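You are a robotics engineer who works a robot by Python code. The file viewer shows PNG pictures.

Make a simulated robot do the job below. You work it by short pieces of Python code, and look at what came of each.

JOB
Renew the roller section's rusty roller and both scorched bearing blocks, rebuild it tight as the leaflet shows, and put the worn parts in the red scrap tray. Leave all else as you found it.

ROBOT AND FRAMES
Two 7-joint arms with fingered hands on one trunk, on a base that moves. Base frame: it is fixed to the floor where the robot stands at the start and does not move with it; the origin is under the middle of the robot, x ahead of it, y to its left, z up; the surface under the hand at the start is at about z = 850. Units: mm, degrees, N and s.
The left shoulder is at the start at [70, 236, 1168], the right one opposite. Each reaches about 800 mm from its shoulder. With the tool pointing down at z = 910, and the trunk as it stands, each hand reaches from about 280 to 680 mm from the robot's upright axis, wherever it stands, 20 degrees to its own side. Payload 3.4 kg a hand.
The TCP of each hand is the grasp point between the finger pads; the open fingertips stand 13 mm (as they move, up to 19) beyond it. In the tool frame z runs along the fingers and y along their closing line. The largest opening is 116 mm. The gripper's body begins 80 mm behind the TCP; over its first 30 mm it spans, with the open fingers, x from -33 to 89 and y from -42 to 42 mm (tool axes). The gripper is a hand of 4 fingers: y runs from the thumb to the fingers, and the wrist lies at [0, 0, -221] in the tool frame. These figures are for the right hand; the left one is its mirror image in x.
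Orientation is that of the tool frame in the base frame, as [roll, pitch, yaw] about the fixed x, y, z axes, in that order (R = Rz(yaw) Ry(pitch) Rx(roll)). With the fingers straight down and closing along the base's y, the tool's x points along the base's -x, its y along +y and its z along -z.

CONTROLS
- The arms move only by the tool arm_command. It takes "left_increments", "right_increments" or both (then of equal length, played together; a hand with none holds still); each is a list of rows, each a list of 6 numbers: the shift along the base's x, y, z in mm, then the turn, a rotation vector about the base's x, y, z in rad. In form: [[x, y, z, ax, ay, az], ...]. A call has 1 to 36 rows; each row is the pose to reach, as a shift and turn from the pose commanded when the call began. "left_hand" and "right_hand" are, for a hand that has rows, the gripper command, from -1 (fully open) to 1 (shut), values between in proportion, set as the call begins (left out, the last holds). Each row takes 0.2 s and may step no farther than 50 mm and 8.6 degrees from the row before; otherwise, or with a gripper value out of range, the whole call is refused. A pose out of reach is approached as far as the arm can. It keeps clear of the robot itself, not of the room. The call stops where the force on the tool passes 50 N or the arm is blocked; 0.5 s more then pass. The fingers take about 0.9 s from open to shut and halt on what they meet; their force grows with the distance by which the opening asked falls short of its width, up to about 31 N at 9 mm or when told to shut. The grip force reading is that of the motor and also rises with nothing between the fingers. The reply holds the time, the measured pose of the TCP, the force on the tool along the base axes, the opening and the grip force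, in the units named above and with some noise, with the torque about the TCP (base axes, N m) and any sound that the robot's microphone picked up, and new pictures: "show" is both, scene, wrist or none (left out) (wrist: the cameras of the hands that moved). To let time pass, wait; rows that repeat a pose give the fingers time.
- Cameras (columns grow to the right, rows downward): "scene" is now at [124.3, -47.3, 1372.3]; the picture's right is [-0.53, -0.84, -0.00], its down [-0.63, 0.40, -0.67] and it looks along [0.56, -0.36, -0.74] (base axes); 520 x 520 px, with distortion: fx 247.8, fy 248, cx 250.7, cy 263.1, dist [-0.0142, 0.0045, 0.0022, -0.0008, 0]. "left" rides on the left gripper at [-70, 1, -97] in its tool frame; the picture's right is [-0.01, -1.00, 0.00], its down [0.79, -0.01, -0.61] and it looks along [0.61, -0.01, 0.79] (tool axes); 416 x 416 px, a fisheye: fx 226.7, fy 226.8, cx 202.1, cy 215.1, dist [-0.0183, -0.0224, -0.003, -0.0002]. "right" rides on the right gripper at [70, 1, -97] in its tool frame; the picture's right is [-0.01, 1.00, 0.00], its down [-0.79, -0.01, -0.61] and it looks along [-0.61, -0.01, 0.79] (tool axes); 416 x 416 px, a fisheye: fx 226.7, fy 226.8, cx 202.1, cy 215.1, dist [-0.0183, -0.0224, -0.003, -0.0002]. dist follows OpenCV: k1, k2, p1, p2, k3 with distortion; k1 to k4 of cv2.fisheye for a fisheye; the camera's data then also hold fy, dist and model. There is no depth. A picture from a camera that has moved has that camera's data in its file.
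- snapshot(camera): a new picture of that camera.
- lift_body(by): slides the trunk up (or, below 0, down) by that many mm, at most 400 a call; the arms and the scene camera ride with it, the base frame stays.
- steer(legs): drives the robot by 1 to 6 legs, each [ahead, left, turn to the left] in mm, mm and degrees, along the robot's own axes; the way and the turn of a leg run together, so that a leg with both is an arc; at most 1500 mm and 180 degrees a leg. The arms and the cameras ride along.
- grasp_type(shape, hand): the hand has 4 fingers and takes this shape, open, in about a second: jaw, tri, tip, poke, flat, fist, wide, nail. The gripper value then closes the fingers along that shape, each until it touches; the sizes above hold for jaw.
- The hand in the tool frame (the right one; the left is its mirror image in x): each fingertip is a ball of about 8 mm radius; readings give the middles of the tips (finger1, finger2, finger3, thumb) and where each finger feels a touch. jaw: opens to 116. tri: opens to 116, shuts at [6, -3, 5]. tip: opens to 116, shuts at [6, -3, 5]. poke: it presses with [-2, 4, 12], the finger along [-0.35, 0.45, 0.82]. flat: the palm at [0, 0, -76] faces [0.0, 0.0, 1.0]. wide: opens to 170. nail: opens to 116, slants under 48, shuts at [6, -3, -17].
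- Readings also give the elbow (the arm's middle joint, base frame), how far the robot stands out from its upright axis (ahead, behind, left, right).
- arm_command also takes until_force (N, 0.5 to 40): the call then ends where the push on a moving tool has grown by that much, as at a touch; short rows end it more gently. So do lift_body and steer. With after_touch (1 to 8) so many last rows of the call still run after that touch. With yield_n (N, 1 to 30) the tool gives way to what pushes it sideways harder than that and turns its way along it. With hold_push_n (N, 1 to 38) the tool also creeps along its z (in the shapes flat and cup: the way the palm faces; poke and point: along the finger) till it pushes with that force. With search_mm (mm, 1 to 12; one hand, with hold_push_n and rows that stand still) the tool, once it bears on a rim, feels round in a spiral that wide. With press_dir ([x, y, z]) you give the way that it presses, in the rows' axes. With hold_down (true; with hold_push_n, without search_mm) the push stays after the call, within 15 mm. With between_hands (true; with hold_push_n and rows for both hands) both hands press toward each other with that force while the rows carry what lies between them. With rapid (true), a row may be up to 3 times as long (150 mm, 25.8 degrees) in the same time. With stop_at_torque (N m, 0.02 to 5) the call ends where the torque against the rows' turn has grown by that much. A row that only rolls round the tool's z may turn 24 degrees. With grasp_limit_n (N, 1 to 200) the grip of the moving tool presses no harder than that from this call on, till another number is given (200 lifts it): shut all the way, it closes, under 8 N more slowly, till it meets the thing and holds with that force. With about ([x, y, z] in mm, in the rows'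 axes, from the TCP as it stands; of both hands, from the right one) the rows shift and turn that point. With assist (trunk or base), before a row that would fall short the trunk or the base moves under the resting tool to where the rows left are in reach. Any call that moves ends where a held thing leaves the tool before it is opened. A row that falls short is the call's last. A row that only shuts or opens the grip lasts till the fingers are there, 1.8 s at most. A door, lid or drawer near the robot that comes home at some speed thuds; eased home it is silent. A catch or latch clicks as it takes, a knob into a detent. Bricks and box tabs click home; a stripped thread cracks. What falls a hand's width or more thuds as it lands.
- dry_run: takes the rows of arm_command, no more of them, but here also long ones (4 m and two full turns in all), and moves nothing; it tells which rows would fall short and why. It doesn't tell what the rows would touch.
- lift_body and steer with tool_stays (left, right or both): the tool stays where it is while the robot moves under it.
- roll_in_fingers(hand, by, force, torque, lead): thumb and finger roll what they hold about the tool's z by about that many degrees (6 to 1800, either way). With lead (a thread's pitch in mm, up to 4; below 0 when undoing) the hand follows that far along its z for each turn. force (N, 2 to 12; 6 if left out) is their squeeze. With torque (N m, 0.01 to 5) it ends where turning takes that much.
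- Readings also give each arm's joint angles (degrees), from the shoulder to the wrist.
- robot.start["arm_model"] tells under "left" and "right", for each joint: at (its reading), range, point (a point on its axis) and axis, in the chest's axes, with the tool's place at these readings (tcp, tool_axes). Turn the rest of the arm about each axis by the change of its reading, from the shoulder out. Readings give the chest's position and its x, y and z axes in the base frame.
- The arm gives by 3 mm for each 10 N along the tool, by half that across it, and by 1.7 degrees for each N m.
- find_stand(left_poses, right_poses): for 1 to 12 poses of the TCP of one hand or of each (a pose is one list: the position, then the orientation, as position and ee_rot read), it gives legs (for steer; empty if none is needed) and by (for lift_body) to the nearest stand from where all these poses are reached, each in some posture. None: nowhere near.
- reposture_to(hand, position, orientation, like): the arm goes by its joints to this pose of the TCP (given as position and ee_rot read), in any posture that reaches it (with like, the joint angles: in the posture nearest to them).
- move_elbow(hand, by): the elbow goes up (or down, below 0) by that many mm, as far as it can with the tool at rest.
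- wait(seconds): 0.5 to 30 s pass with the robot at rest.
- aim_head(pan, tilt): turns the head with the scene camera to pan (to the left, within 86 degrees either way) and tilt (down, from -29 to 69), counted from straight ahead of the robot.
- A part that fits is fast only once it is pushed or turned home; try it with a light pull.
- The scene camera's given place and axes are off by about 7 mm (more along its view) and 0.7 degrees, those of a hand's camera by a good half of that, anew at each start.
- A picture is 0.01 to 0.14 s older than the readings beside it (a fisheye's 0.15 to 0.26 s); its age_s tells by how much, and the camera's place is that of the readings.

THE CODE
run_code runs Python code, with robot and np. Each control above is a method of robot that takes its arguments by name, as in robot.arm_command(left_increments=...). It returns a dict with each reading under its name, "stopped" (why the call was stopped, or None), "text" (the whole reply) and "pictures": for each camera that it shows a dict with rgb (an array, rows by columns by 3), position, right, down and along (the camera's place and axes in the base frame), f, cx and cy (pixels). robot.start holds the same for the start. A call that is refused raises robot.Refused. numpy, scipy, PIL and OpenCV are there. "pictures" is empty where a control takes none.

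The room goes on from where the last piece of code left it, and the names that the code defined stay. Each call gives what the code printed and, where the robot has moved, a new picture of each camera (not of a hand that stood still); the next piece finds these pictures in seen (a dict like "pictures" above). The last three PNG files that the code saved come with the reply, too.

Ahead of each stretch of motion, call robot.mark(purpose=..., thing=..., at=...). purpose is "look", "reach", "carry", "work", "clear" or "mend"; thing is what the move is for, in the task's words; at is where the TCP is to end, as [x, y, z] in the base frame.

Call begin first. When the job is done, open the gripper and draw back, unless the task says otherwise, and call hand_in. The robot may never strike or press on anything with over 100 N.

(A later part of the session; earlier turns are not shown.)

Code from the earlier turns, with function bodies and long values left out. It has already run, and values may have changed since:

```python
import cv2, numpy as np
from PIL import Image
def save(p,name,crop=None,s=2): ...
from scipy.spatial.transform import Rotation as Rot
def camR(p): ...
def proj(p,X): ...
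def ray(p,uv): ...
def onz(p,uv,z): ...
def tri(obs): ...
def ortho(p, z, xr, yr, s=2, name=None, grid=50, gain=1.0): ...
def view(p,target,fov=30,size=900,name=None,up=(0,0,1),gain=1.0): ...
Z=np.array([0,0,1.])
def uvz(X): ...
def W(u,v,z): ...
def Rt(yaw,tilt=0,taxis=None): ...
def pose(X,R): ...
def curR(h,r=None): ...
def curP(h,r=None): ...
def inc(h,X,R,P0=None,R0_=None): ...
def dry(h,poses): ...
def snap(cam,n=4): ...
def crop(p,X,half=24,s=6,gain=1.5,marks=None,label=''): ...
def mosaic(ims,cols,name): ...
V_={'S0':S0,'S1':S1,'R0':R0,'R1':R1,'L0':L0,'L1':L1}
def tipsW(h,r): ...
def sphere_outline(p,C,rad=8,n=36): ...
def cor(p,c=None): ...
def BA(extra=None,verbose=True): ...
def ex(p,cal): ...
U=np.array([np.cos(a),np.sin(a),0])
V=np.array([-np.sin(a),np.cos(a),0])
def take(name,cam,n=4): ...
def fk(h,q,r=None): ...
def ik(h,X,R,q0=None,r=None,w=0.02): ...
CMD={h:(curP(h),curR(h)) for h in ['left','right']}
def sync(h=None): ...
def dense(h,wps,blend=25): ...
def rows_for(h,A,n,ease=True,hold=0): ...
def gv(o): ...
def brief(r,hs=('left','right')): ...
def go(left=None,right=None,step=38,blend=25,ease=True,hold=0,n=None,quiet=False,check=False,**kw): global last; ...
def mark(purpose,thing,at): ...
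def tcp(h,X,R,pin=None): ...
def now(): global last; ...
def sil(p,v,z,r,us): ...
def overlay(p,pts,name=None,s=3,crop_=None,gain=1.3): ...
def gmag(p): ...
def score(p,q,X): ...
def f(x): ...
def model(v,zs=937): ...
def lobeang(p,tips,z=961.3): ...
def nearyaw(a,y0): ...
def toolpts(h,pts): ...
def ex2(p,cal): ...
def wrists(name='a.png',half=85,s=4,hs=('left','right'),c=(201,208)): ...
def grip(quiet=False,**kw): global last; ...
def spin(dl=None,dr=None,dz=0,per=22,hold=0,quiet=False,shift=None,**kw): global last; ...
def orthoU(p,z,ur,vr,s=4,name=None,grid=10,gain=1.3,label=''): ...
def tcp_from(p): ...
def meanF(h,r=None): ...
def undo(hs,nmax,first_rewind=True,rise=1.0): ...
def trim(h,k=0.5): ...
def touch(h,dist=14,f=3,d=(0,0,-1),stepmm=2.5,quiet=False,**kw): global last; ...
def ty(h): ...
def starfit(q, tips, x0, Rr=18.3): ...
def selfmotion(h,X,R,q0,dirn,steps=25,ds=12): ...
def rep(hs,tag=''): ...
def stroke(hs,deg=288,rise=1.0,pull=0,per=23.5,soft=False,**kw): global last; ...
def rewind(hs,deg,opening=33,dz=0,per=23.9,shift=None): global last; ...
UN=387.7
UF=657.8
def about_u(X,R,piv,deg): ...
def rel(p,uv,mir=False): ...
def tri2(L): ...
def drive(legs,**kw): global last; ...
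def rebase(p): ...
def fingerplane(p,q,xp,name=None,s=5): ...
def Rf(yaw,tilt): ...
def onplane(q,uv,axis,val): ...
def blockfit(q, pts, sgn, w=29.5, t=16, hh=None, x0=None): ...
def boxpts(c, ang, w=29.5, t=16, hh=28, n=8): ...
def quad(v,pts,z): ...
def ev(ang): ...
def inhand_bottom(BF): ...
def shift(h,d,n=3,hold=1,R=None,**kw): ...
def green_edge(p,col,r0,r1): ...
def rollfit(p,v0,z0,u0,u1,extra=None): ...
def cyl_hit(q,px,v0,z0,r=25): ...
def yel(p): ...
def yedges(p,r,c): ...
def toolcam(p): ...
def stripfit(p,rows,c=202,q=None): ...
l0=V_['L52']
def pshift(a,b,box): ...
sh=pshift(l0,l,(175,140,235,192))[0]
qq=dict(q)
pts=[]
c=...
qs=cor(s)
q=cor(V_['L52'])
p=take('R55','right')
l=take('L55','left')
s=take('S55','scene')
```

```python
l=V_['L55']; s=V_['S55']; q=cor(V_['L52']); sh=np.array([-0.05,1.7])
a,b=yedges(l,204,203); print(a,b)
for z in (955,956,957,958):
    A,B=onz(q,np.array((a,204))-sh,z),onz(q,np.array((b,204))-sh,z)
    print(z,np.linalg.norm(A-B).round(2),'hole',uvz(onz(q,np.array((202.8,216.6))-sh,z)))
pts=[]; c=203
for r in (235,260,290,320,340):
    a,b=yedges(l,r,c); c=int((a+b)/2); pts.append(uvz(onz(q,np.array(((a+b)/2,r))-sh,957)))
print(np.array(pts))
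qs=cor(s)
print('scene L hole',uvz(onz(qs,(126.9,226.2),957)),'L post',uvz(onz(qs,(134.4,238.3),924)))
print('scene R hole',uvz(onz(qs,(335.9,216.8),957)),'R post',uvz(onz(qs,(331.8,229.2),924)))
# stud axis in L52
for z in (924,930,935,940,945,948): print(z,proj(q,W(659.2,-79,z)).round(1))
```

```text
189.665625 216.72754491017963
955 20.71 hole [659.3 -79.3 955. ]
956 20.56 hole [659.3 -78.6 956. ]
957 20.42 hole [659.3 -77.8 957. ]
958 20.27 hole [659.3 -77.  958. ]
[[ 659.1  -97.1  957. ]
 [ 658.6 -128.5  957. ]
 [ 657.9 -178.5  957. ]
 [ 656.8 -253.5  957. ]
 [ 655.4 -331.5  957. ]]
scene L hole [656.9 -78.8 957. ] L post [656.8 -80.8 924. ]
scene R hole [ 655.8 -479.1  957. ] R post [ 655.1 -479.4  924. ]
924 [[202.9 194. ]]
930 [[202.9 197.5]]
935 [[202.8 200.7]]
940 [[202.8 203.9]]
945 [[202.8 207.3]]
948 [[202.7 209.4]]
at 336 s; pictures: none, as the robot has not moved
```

```python
p=V_['R55']; q=cor(p); print(uvz(tcp_from(p)[0]),tcp_from(p)[1].as_euler('xyz',degrees=True))
S_=stripfit(p,[10,40,80,120,160,280,310,335],q=q) if False else None
c=202
for r in (10,40,80,120,160,280,310,335):
    a,b=yedges(p,r,c); c=int((a+b)/2); print(r,uvz(onz(q,((a+b)/2,r),957.5)))
def green_edge_h(p,row,c0,c1):
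    im=p['rgb'][row-1:row+2].astype(float).mean(0); g=(im[:,1]-im[:,0])/(im.sum(1)+1)
    hi=np.percentile(g[c0:c1],90); lo=np.median(g[c0:c0+4]); th=(hi+lo)/2
    k=[c for c in range(c0,c1-1) if g[c]<=th and g[c+1]>th][0]; return k+(th-g[k])/(g[k+1]-g[k])
for v0,rows in ((-204.6,(55,70,85,100)),(-278.1,(152,160,168)),(-425.1,(290,295,300,305))):
    out=[]
    for r in rows:
        c0=int(proj(q,W(615,v0,937))[0][0]); c=green_edge_h(p,r,c0-12,c0+12); out.append(cyl_hit(q,(c,r),v0,914.5).round(1))
    print(v0,out)
mosaic([crop(V_['L55'],(201,300),50,6),crop(V_['L52'],(201,298),50,6)],2,'a.png')
mosaic([crop(p,(180,290),50,8)],1,'b.png')
```

```text
[ 655.1 -281.9  959.2] [179.85402704  -0.06395643  80.4303843 ]
10 [ 657.1 -177.7  957.5]
40 [ 656.9 -192.9  957.5]
80 [ 656.5 -211.1  957.5]
120 [ 656.1 -229.   957.5]
160 [ 655.7 -248.2  957.5]
280 [ 653.9 -339.   957.5]
310 [ 653.1 -385.1  957.5]
335 [ 651.8 -446.1  957.5]
-204.6 [array([ 616.6, -194.2,  937.3]), array([ 616.2, -202.8,  939.4]), array([ 615.8, -211.2,  938.6]), array([ 615.3, -220.4,  933.9])]
-278.1 [array([ 616.1, -255.4,  925.1]), array([ 615.9, -258.7,  930.2]), array([ 615.7, -262.4,  933.9])]
-425.1 [array([ 614.4, -402.4,  925.1]), array([ 614.2, -405.2,  929.6]), array([ 613.9, -408.9,  933.6]), array([ 613.7, -413.9,  936.8])]
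at 336 s; pictures: a.png, b.png
```

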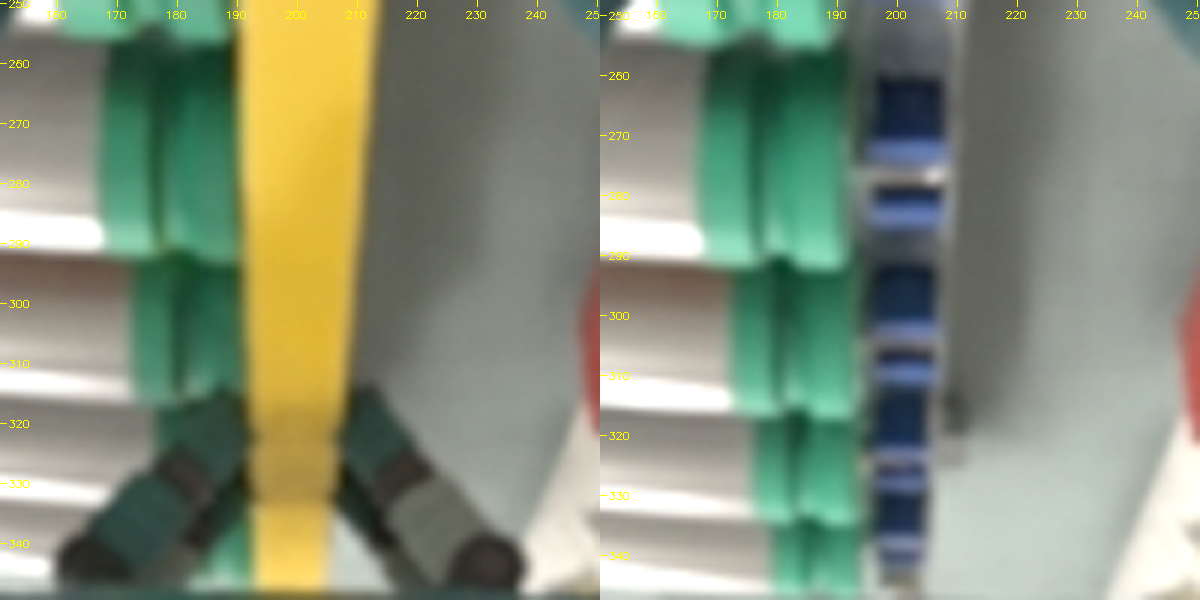

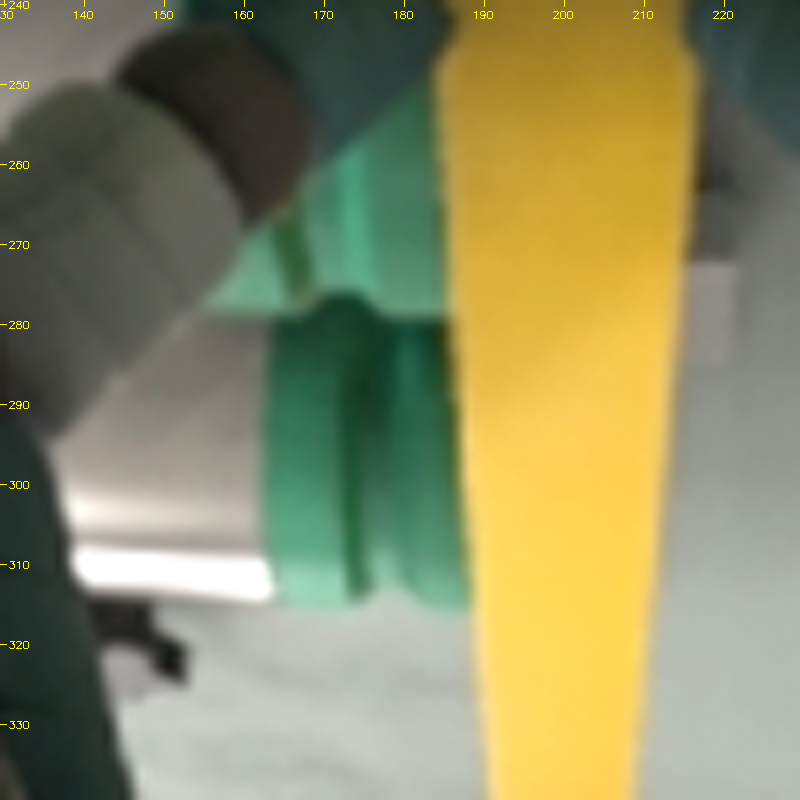

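```python
X,R=CMD['right']; Q=Rot.from_rotvec([0,0,0.011])
go(right=[(X+2.2*U-1.3*V-1.0*Z,Q*R)],n=2,hold=1)
l=take('L56','left'); p=take('R56','right'); q=cor(V_['L52']); sh=pshift(V_['L52'],l,(175,140,235,185))[0]; print(sh)
pts=[]; c=203
for r in (206,235,260,290,340):
    a,b=yedges(l,r,c); c=int((a+b)/2); pts.append(uvz(onz(q,np.array(((a+b)/2,r))-sh,956)))
print(np.array(pts))
mosaic([crop(l,(203,210),30,10)],1,'b.png')
```

```text
!! off by 3.6 right
t 336.7 stopped: None
right uvz [ 658.4 -279.8  959.7] rot [-179.9, 0.1, 81.4] F [-0.5, 0.6, -2.7] T [-0.04, 0.03, 0.02] open 20.0 grip 20.1 q [99.3, 13.0, -83.1, 78.4, -82.9, 100.5, -112.5]
  | right_touch: [[19.1, 11.5, 3.5], [-19.4, 10.3, 4.0], [-19.3, -10.2, 2.5], [18.3, -8.4, 3.3]]
  | right joints allow a turn about the tool's z of: [290.0, -60.0]
[-0.00971195  1.6277499 ]
[[ 658.5  -68.5  956. ]
 [ 658.4  -98.1  956. ]
 [ 658.4 -129.7  956. ]
 [ 658.2 -180.1  956. ]
 [ 657.  -334.3  956. ]]
at 337 s; pictures: scene, b.png
```

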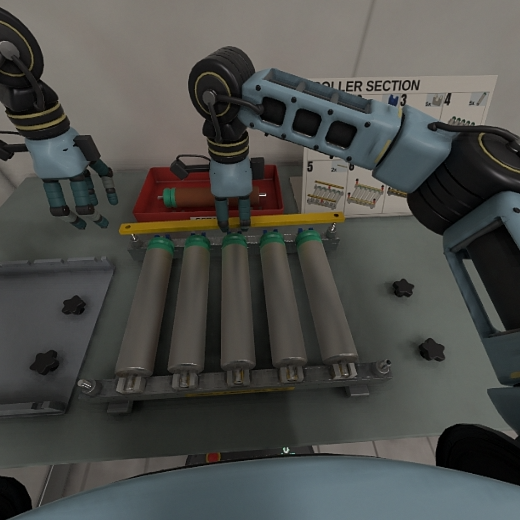

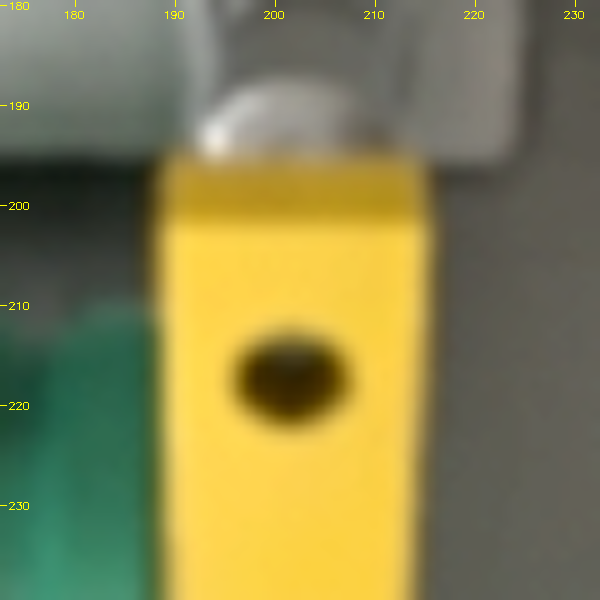

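```python
rows=[]
for i in range(1,9):
    d=0.8*U*min(1,i)+np.array([0,0,-2.0*i]); rows.append([float(t) for t in d]+[0,0,0])
last=robot.arm_command(right_increments=rows,until_force=3.5)
CMD['right']=(curP('right'),CMD['right'][1]); brief(last,['right'])
l=take('L57','left'); p=take('R57','right'); s=take('S57','scene'); print(uvz(tcp_from(p)[0]))
print(stripfit(p,[10,80,160,310,335]))
mosaic([crop(p,(201,325),30,10),crop(l,(203,210),30,10)],2,'b.png')
mosaic([crop(s,(128,230),20,15),crop(s,(334,222),20,15)],2,'a.png')
```

```text
t 338.6 stopped: stopped in row 7 (right hand): the force on the tool changed by as much as was asked; the commanded pose now lies on the row's line, as far along as the tool got
right uvz [ 656.7 -281.2  951. ] rot [-179.9, 0.2, 81.4] F [-0.4, -0.1, -2.7] T [-0.01, 0.01, 0.02] open 20.2 grip 20.0 q [98.4, 13.1, -83.6, 78.8, -83.5, 99.7, -112.5]
  | right_touch: [[18.9, 10.2, 3.6], [-17.5, 10.0, 2.3], [-19.2, -9.7, 2.6], [18.5, -8.4, 3.4]]
  | right joints allow a turn about the tool's z of: [290.0, -60.0]
  | stopped in row 7 (right hand): the force on the tool changed by as much as was asked; the commanded pose now lies on the row's line, as far along as the tool got
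[ 659.  -283.2  951.2]
[[ 105.     2.2    3. ]
 [  71.1    1.5    2.1]
 [  33.6    0.9    2.3]
 [ -98.3   -1.7   -1.1]
 [-160.7   -2.7    0. ]]
at 339 s; pictures: scene, right, b.png, a.png
```

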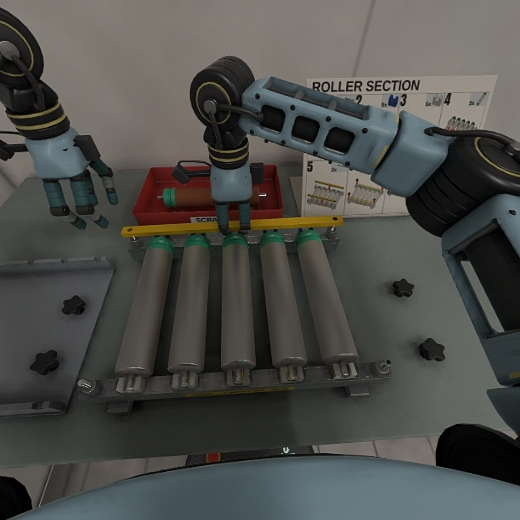

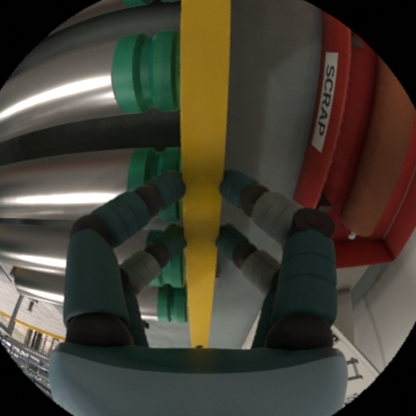

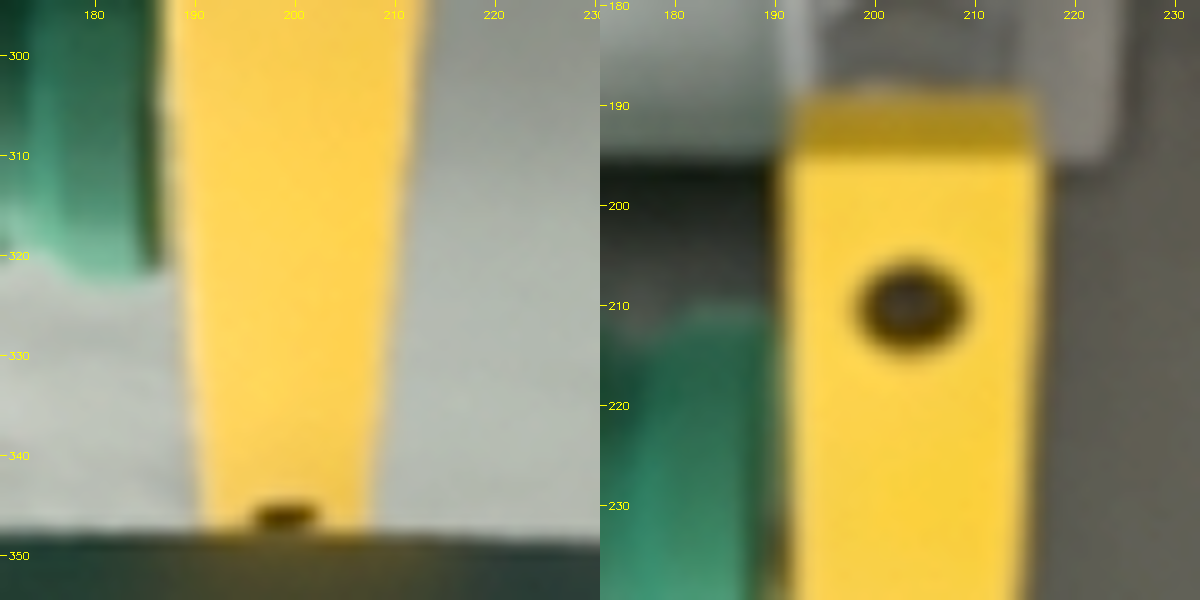

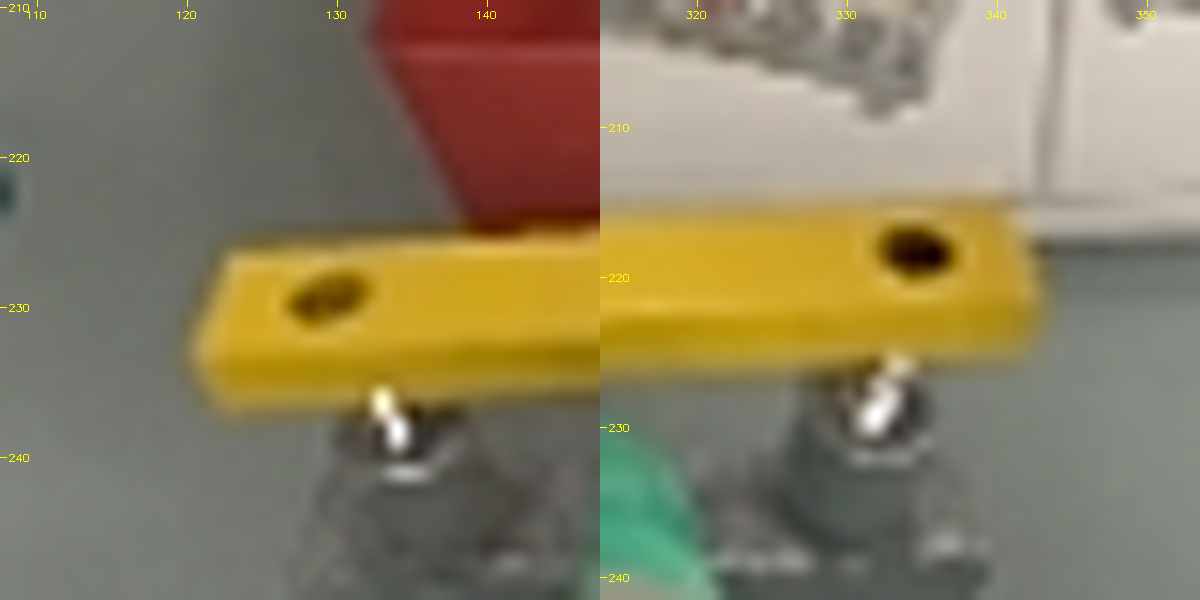

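```python
s=V_['S57']; qs=cor(s)
def axis_hit(q,px,post):
    o=q['position']; d=ray(q,px); t=((post[:2]-o[:2])@d[:2])/(d[:2]@d[:2]); X=o+t*d; return round(X[2],1),uvz(np.r_[X[:2]-post[:2],0])
PL=onz(qs,(134.4,238.4),924); PR=onz(qs,(331.8,229.3),924)
print('L',axis_hit(qs,(129.4,229.4),PL),'R',axis_hit(qs,(334.6,218.3),PR))
q54=cor(V_['S54']); print('tips',axis_hit(q54,(130.5,230.6),onz(q54,(134.4,238.4),924)),axis_hit(q54,(334.2,221.0),onz(q54,(331.8,229.3),924)))
l=V_['L57']; q=cor(V_['L52']); sh=pshift(V_['L52'],l,(175,140,235,183))[0]; print(sh)
pts=[]; c=203
for r in (200,225,260,290,340):
    a,b=yedges(l,r,c); c=int((a+b)/2); pts.append(uvz(onz(q,np.array(((a+b)/2,r))-sh,948)))
print(np.array(pts))
p=V_['R57']; q=cor(p); c=202
for r in (10,80,160,310,335):
    a,b=yedges(p,r,c); c=int((a+b)/2); print(r,uvz(onz(q,((a+b)/2,r),950)))
for v0,rows in ((-204.6,(55,70,85,100)),(-425.1,(298,304,310,314))):
    out=[]
    for r in rows:
        c0=int(proj(q,W(615,v0,937))[0][0]); c=green_edge_h(p,r,c0-12,c0+12); out.append(cyl_hit(q,(c,r),v0,914.5).round(1))
    print(v0,out)
s0=V_['S52']
mosaic([crop(s0,(334,222),14,20),crop(s,(334,222),14,20)],2,'a.png')
```

```text
L (np.float64(949.1), array([-0.2,  0.3,  0. ])) R (np.float64(953.2), array([0.9, 1.8, 0. ]))
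tips (np.float64(945.5), array([ 0.2, -0.4,  0. ])) (np.float64(946.4), array([0.5, 0.9, 0. ]))
[-0.04107697  1.6576283 ]
[[ 660.   -68.2  948. ]
 [ 660.   -93.7  948. ]
 [ 659.7 -138.6  948. ]
 [ 659.4 -191.7  948. ]
 [ 658.6 -354.5  948. ]]
10 [ 660.1 -179.2  950. ]
80 [ 659.8 -212.3  950. ]
160 [ 659.6 -249.2  950. ]
310 [ 658.3 -385.7  950. ]
335 [ 658.  -446.9  950. ]
-204.6 [array([ 617.3, -196.1,  938. ]), array([ 616.8, -204.1,  939.5]), array([ 616.4, -212.1,  938.4]), array([ 615.8, -220.8,  933.6])]
-425.1 [array([ 615.8, -404. ,  927.9]), array([ 615.7, -408.1,  932.8]), array([ 615.5, -413.8,  936.8]), array([ 614.9, -419.3,  938.8])]
at 339 s; pictures: a.png
```

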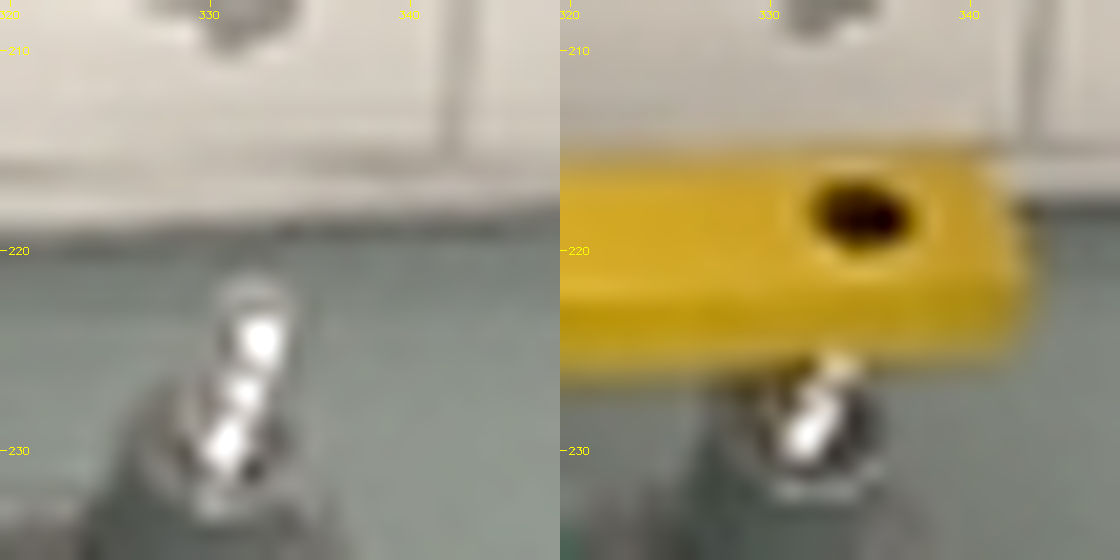

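```python
X,R=CMD['right']
go(right=[(X,Rot.from_rotvec(U*np.radians(0.75))*R)],n=2,hold=2)
l=take('L58','left'); p=take('R58','right'); s=take('S58','scene'); print(uvz(tcp_from(p)[0]))
print(stripfit(p,[10,80,160,310,335]))
mosaic([crop(p,(201,325),30,10),crop(l,(203,210),30,10)],2,'b.png')
mosaic([crop(s,(128,230),20,15),crop(s,(334,222),20,15)],2,'a.png')
```

```text
t 339.7 stopped: None
right uvz [ 657.  -281.2  950.7] rot [-179.9, -0.6, 81.4] F [-0.5, 0.7, -2.2] T [-0.04, -0.01, 0.01] open 20.2 grip 19.7 q [98.2, 13.6, -83.4, 79.2, -83.5, 99.2, -112.6]
  | left_mean force: [-0.13, 0.19, 0.06]
  | right_mean force: [-0.43, -0.26, -1.92]
  | right_touch: [[18.2, 11.1, 4.2], [-18.3, 10.6, 3.0], [-18.0, -9.5, 3.1], [18.7, -8.6, 3.1]]
  | right joints allow a turn about the tool's z of: [290.0, -60.0]
[ 657.5 -282.7  950.6]
[[ 105.2    2.1    3.6]
 [  71.     1.5    3.1]
 [  33.8    0.8    1.9]
 [ -96.8   -1.6   -1.9]
 [-159.9   -2.5   -0.3]]
at 340 s; pictures: scene, b.png, a.png
```

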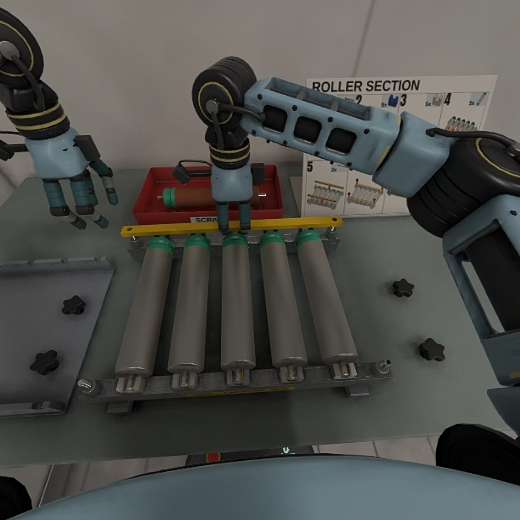

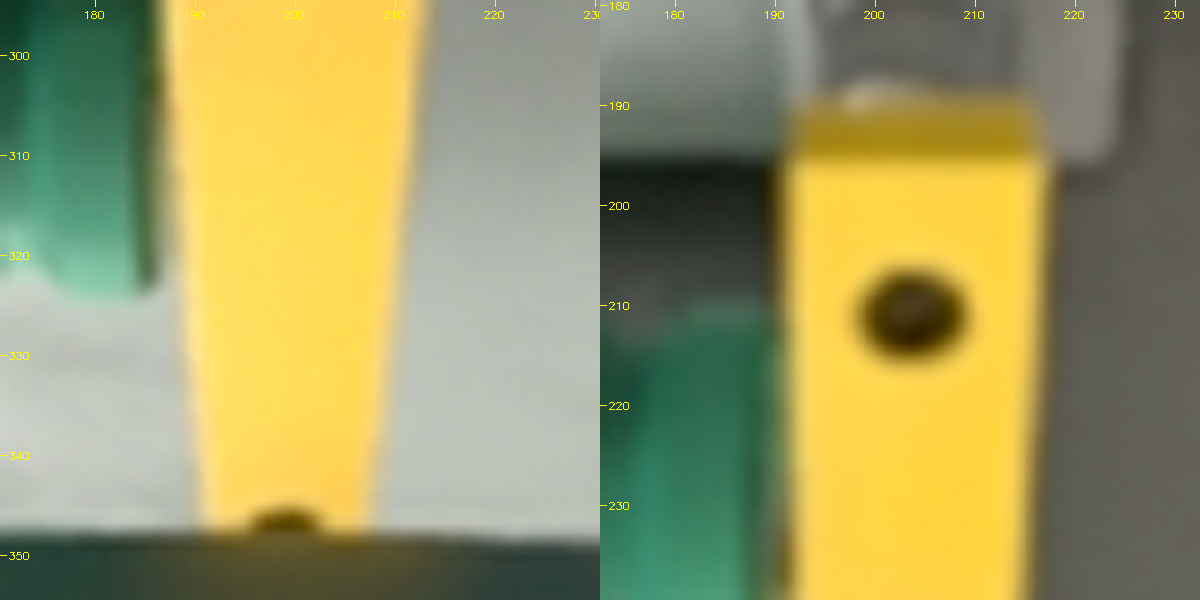

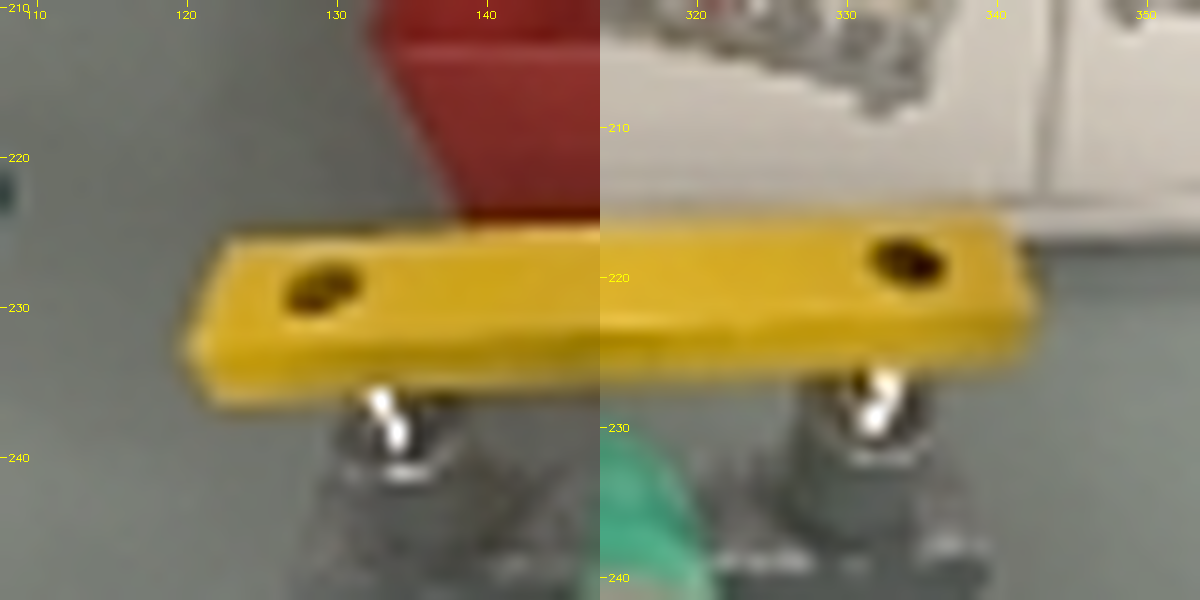

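```python
grip(right_hand=gv(27))
l=take('L59','left'); p=take('R59','right'); s=take('S59','scene')
mosaic([crop(p,(201,325),30,10),crop(l,(203,210),30,10)],2,'b.png')
mosaic([crop(s,(128,230),20,15),crop(s,(334,222),20,15)],2,'a.png')
print([x for x in last['text'].split('\n') if 'sound' in x or 'hear' in x])
```

```text
t 340.9 stopped: None
right uvz [ 657.1 -281.   951.5] rot [-179.9, -0.7, 81.4] F [0.6, 0.3, 2.2] T [0.04, 0.02, -0.01] open 27.0 grip 0.1 q [98.2, 13.6, -83.3, 79.1, -83.4, 99.2, -112.6]
  | left_mean force: [-0.12, 0.07, -0.05]
  | right_mean force: [0.1, 0.02, -0.86]
  | right_touch: [-, -, -, [14.3, -21.7, 12.9]]
  | right joints allow a turn about the tool's z of: [290.0, -60.0]
[]
at 341 s; pictures: scene, right, b.png, a.png
```

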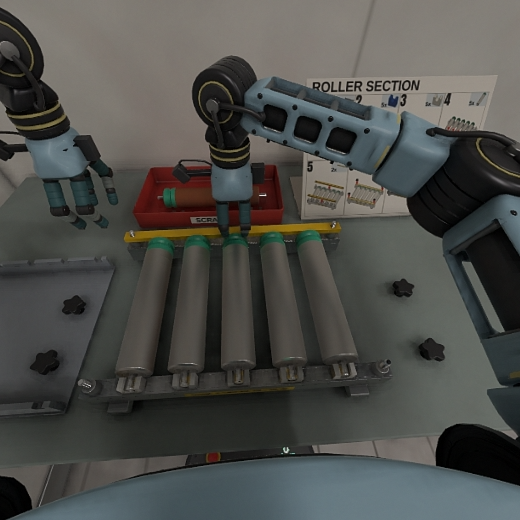

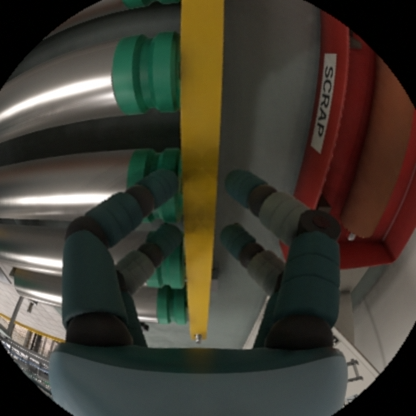

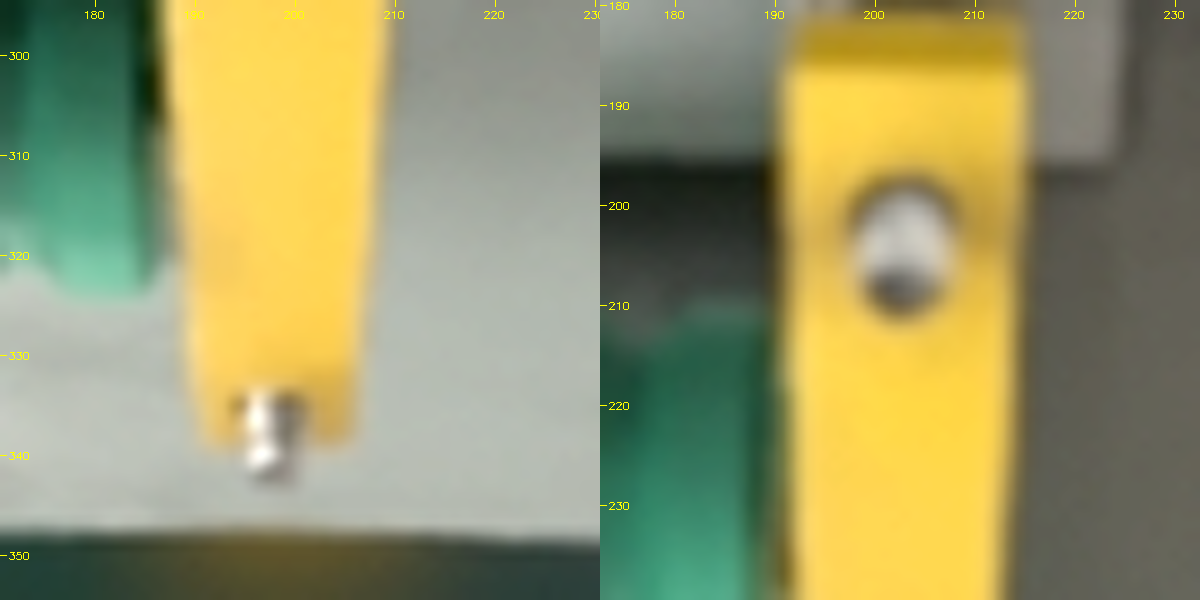

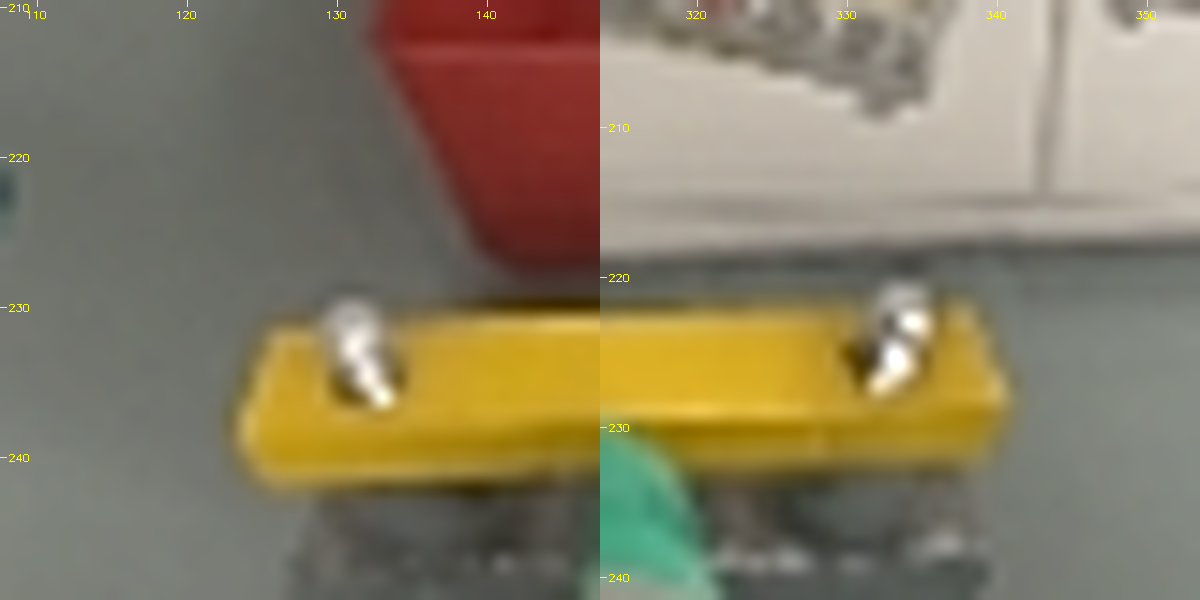

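```python
print(uvz(V_['S17']['position']),uvz(V_['S59']['position']),uvz(tcp_from(V_['L17'])[0]),uvz(tcp_from(V_['R17'])[0]))
CMD['right']=(W(657.3,-281.5,951),Rot.from_euler('xyz',[180,-0.6,81.4],degrees=True))
CMD['left']=(W(657.4,-42.8,1002),Rt(260.8))
pathR=[(W(657,-281.5,990),Rt(440.8)),(W(625,-450,1005),Rt(422)),(W(612,-720,990),Rt(375)),(W(622,-886.5,925),Rt(350.8))]
pathL=[(W(UN+97,-47,1003),Rt(260.8))]
go(right=pathR,left=pathL,check=True)
```

```text
[ 204.9 -290.8 1289.1] [ 304.7 -288.6 1274.3] [388.4 -51.9 998.9] [ 389.8 -282.3  968.9]
19 rows: ['every row is in reach']
at 341 s; pictures: scene
```

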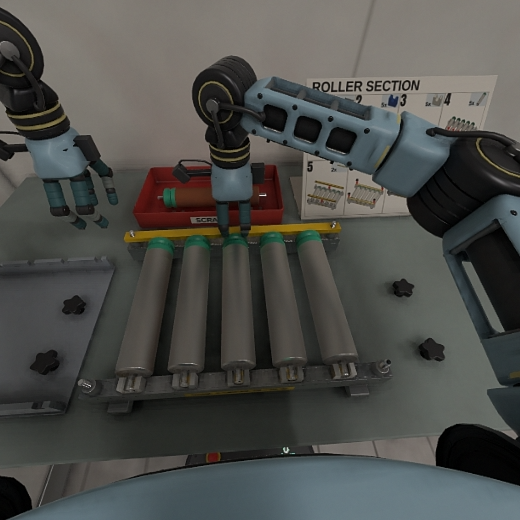

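```python
mark('reach','near strip',W(524,-884.3,925))
go(right=pathR,left=pathL,right_hand=gv(34))
drive([[-98,0,0]])
p=take('R60','right'); l=take('L60','left'); s=take('S60','scene')
print(uvz(tcp_from(p)[0]),tcp_from(p)[1].as_euler('xyz',degrees=True),uvz(tcp_from(l)[0]))
Image.fromarray(cv2.resize(p['rgb'],None,fx=2,fy=2,interpolation=cv2.INTER_CUBIC)).save('a.png')
mosaic([crop(l,W(388.3,-77.7,935),30,10)],1,'b.png')
```

```text
!! off by 3.4 right
t 345.3 stopped: None
left uvz [ 485.6  -48.8 1005.2] rot [179.4, 0.0, -99.2] F [-0.9, 0.2, -0.1] T [-0.02, 0.03, -0.01] open 43.8 grip 0.0 q [112.4, 69.6, -81.3, 131.4, -63.3, 106.7, 64.9]
right uvz [ 621.1 -889.6  926.1] rot [179.9, -0.3, -9.1] F [0.3, -0.7, -0.3] T [0.02, 0.04, -0.01] open 33.9 grip 0.1 q [96.5, 77.3, -84.5, 60.2, -94.6, 100.7, -106.1]
  | left joints allow a turn about the tool's z of: [240.0, -110.0]
  | right joints allow a turn about the tool's z of: [270.0, -60.0]
t 346.9 stopped: None
left uvz [ 386.3  -50.7 1006.2] rot [179.4, 0.0, -99.2] F [0.4, -0.4, 0.0] T [0.01, 0.02, 0.02] open 43.8 grip 0.1 q [112.4, 69.7, -81.2, 131.4, -63.2, 106.7, 64.9]
right uvz [ 523.  -891.8  925.5] rot [179.9, -0.4, -9.3] F [0.1, -0.4, 0.1] T [-0.01, -0.02, -0.02] open 33.9 grip 0.0 q [96.6, 77.3, -84.5, 60.3, -94.7, 100.7, -105.9]
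base [  27.5 -295.1   -8.1] [  74.3 -286.9   -8.1] {'left': array([ 389.5,  -46.4, 1003. ]), 'right': array([ 522.4, -886.7,  925. ])}
[ 520.3 -893.9  926.1] [179.97743122  -0.43841147  -9.32822697] [ 385.8  -51.3 1004.3]
at 347 s; pictures: scene, right, left, a.png, b.png
```

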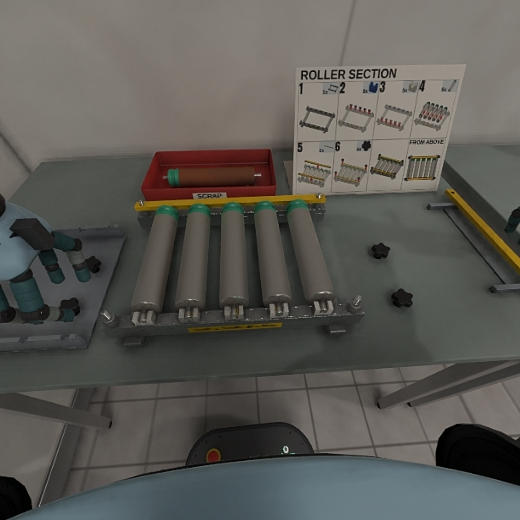

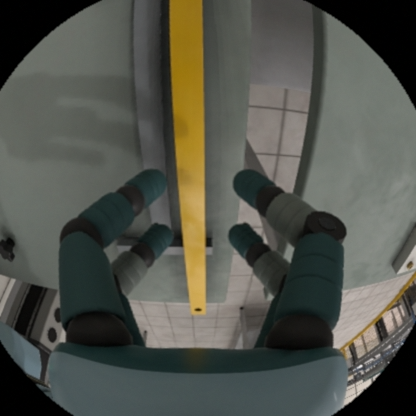

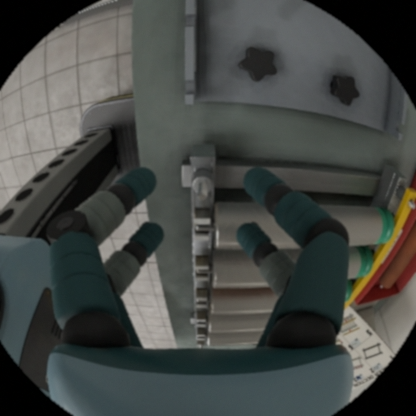

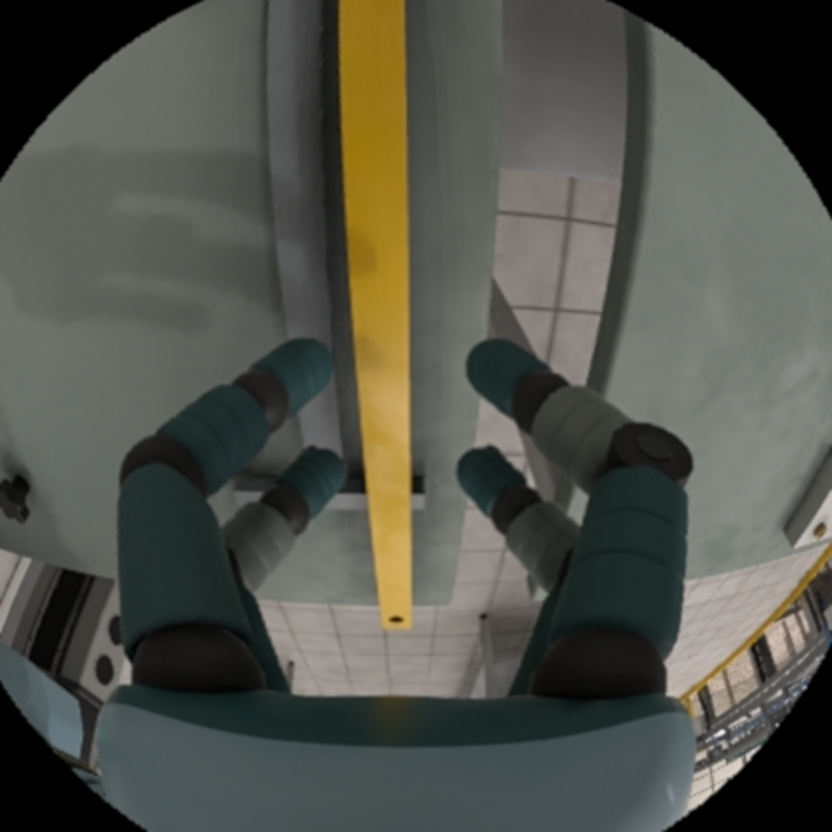

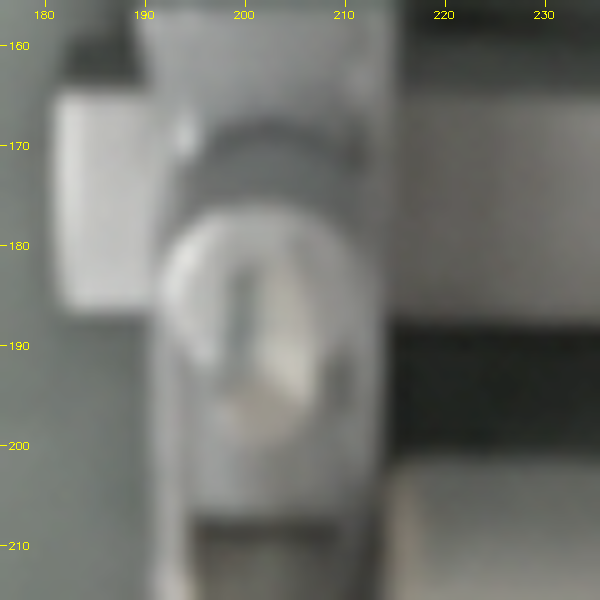

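```python
p=V_['R60']; S_=stripfit(p,[10,40,80,120,160,220,280,300],c=186); print(S_)
q=cor(p); im=yel(p); 
sub=p['rgb'][304:314,192:205].astype(float).sum(2); w=np.clip(np.median(sub)-sub-60,0,None); yy,xx=np.mgrid[304:314,192:205]; hc=((w*xx).sum()/w.sum(),(w*yy).sum()/w.sum()); print(hc)
print('hole',uvz(onz(q,hc,872)),onz(toolcam(p),hc,53))
c=186
for r in (10,80,160,280,300):
    a,b=yedges(p,r,c); c=int((a+b)/2); print(r,uvz(onz(q,((a+b)/2,r),872)))
# same measure for the far strip earlier, for the bias
q=cor(V_['R51']); print('far hole',uvz(onz(q,(199.8,320.4),872)))
c=203
for r in (10,80,160,280,300):
    a,b=yedges(V_['R51'],r,c); c=int((a+b)/2); print(r,uvz(onz(q,((a+b)/2,r),872)))
```

```text
[[ 119.5   -9.4   52.5]
 [  96.3   -9.2   52.8]
 [  68.4   -8.9   52.9]
 [  40.8   -8.4   53.4]
 [  12.2   -8.    51.2]
 [ -43.6   -7.7   53.7]
 [-121.8   -6.2   48.6]
 [-165.7   -5.9   49.5]]
(np.float64(197.6688812117991), np.float64(309.3093276640978))
hole [ 325.1 -887.6  872. ] [-196.44232919   -5.85610786   53.        ]
10 [ 640.7 -884.6  872. ]
80 [ 588.9 -885.1  872. ]
160 [ 531.6 -885.7  872. ]
280 [ 392.8 -887.1  872. ]
300 [ 349.7 -887.4  872. ]
far hole [ 318.7 -828.7  872. ]
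10 [ 639.  -833.5  872. ]
80 [ 592.1 -832.8  872. ]
160 [ 540.  -832.1  872. ]
280 [ 413.2 -830.2  872. ]
300 [ 373.6 -829.6  872. ]
at 347 s; pictures: none, as the robot has not moved
```

```python
CMD['right']=(W(520.3,-893.9,925.8),Rot.from_euler('xyz',[180,-0.4,-9.3],degrees=True))
mark('reach','near strip',W(525,-885.6,873.3))
go(right=[(W(524,-886,900),Rt(351.8)),(W(524,-885.6,873.3),Rt(351.9))],n=4,hold=1,blend=10)
p=take('R61','right'); print(stripfit(p,[10,40,80,120,160,280,310,335]))
mosaic([crop(p,(201,335),24,12)],1,'b.png')
```

```text
!! off by 4.0 right
t 348.8 stopped: None
right uvz [ 525.9 -882.3  874.2] rot [179.9, 0.2, -8.1] F [0.3, 0.4, 0.1] T [-0.02, 0.0, -0.03] open 33.9 grip 0.0 q [89.9, 78.5, -86.3, 63.7, -91.7, 93.2, -104.6]
  | right joints allow a turn about the tool's z of: [270.0, -60.0]
[[ 104.8    1.4    2.4]
 [  89.5    1.3    2.6]
 [  71.1    1.1    2.7]
 [  52.8    0.9    3.2]
 [  33.5    0.7    2.6]
 [ -53.9    0.1   -0.8]
 [-104.6   -0.2    2.3]
 [-164.1   -0.8    1.4]]
at 349 s; pictures: scene, right, b.png
```

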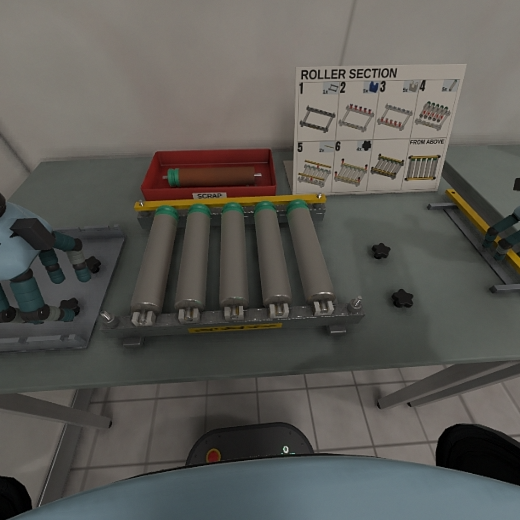

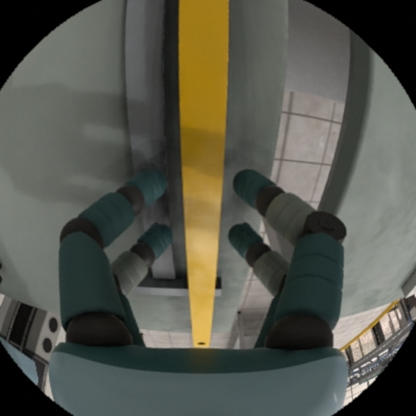

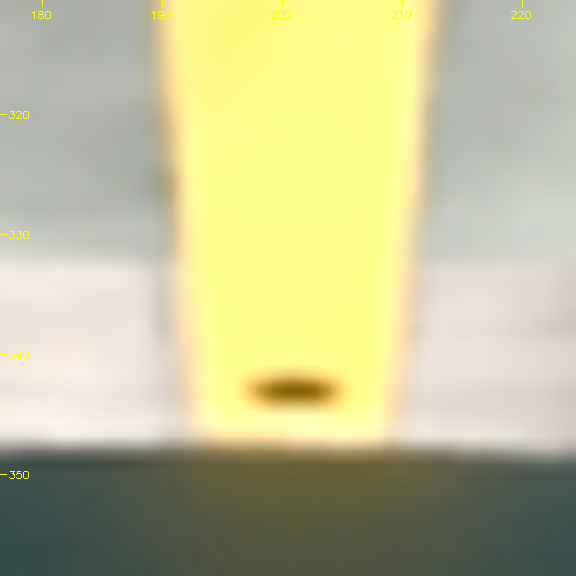

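```python
CMD['right']=(W(525,-884,874),Rt(351.9))
shift('right',2.5*U-0.4*V-1.2*Z,n=1,hold=0,quiet=True)
grip(right_hand=gv(8),grasp_limit_n=20)
p=take('R62','right'); print(stripfit(p,[10,40,80,120,160,280,310,335])); print(uvz(tcp_from(p)[0]))
mosaic([crop(p,(201,335),24,12)],1,'b.png')
pathR=[(W(527,-884,935),Rt(351.9)),(W(520,-720,985),Rt(378)),(W(450,-470,985),Rt(428)),(W(UN+2,-320,974),Rt(440)),(W(UN-1.5,-280.5,964),Rt(441.2))]
go(right=pathR,check=True)
```

```text
t 350.5 stopped: None
right uvz [ 527.8 -883.3  871.9] rot [-180.0, 0.2, -8.1] F [-0.1, -0.2, -0.1] T [-0.01, 0.03, 0.02] open 13.8 grip 20.0 q [89.7, 77.8, -86.3, 62.7, -91.7, 93.0, -105.0]
  | left_mean force: [0.02, 0.09, 0.03]
  | right_mean force: [-0.03, -0.07, 0.12]
  | right_touch: [[18.6, 11.4, 3.8], [-18.2, 10.6, 5.2], [-18.9, -8.3, 4.7], [18.8, -9.0, 3.7]]
  | right joints allow a turn about the tool's z of: [270.0, -60.0]
[[ 104.4    2.5    1.1]
 [  89.3    2.2    1.4]
 [  71.1    1.9    1.1]
 [  53.3    1.6    0.9]
 [  34.3    1.3    0.6]
 [ -53.3   -0.1   -1.2]
 [-101.5   -1.     0.6]
 [-161.2   -2.     0.2]]
[ 526.3 -885.1  873.3]
21 rows: ['every row is in reach']
at 351 s; pictures: scene, right, b.png
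```

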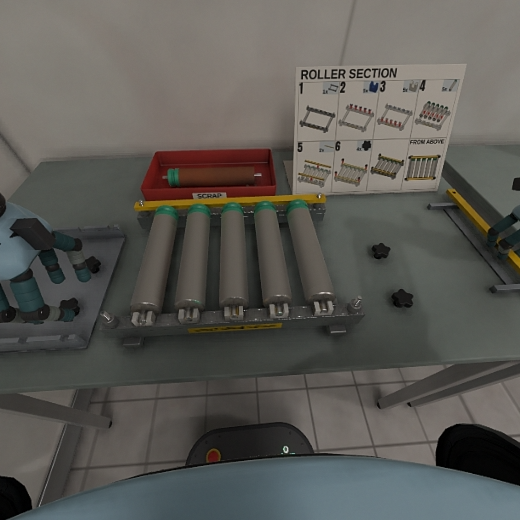

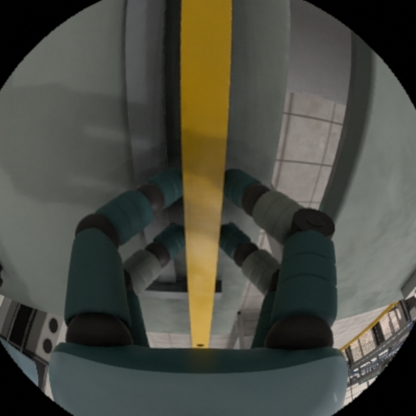

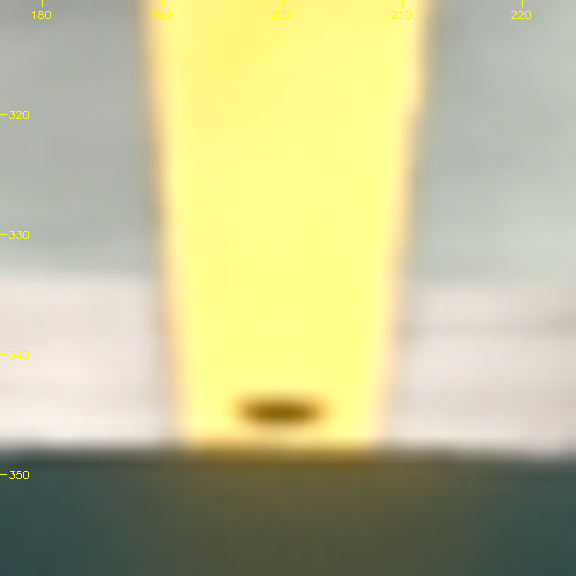

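```python
print(last['right_fingertips'],last['right_touch'],last['right_opening'])
mosaic([crop(V_['R53'],(201,215),60,5),crop(V_['R62'],(201,215),60,5)],2,'b.png')
```

```text
[[18.8, 16.3, 3.3], [-19.2, 15.7, 4.8], [-18.7, -14.1, 3.8], [18.9, -13.3, 3.9]] [[18.6, 11.4, 3.8], [-18.2, 10.6, 5.2], [-18.9, -8.3, 4.7], [18.8, -9.0, 3.7]] 13.8
at 351 s; pictures: b.png
```

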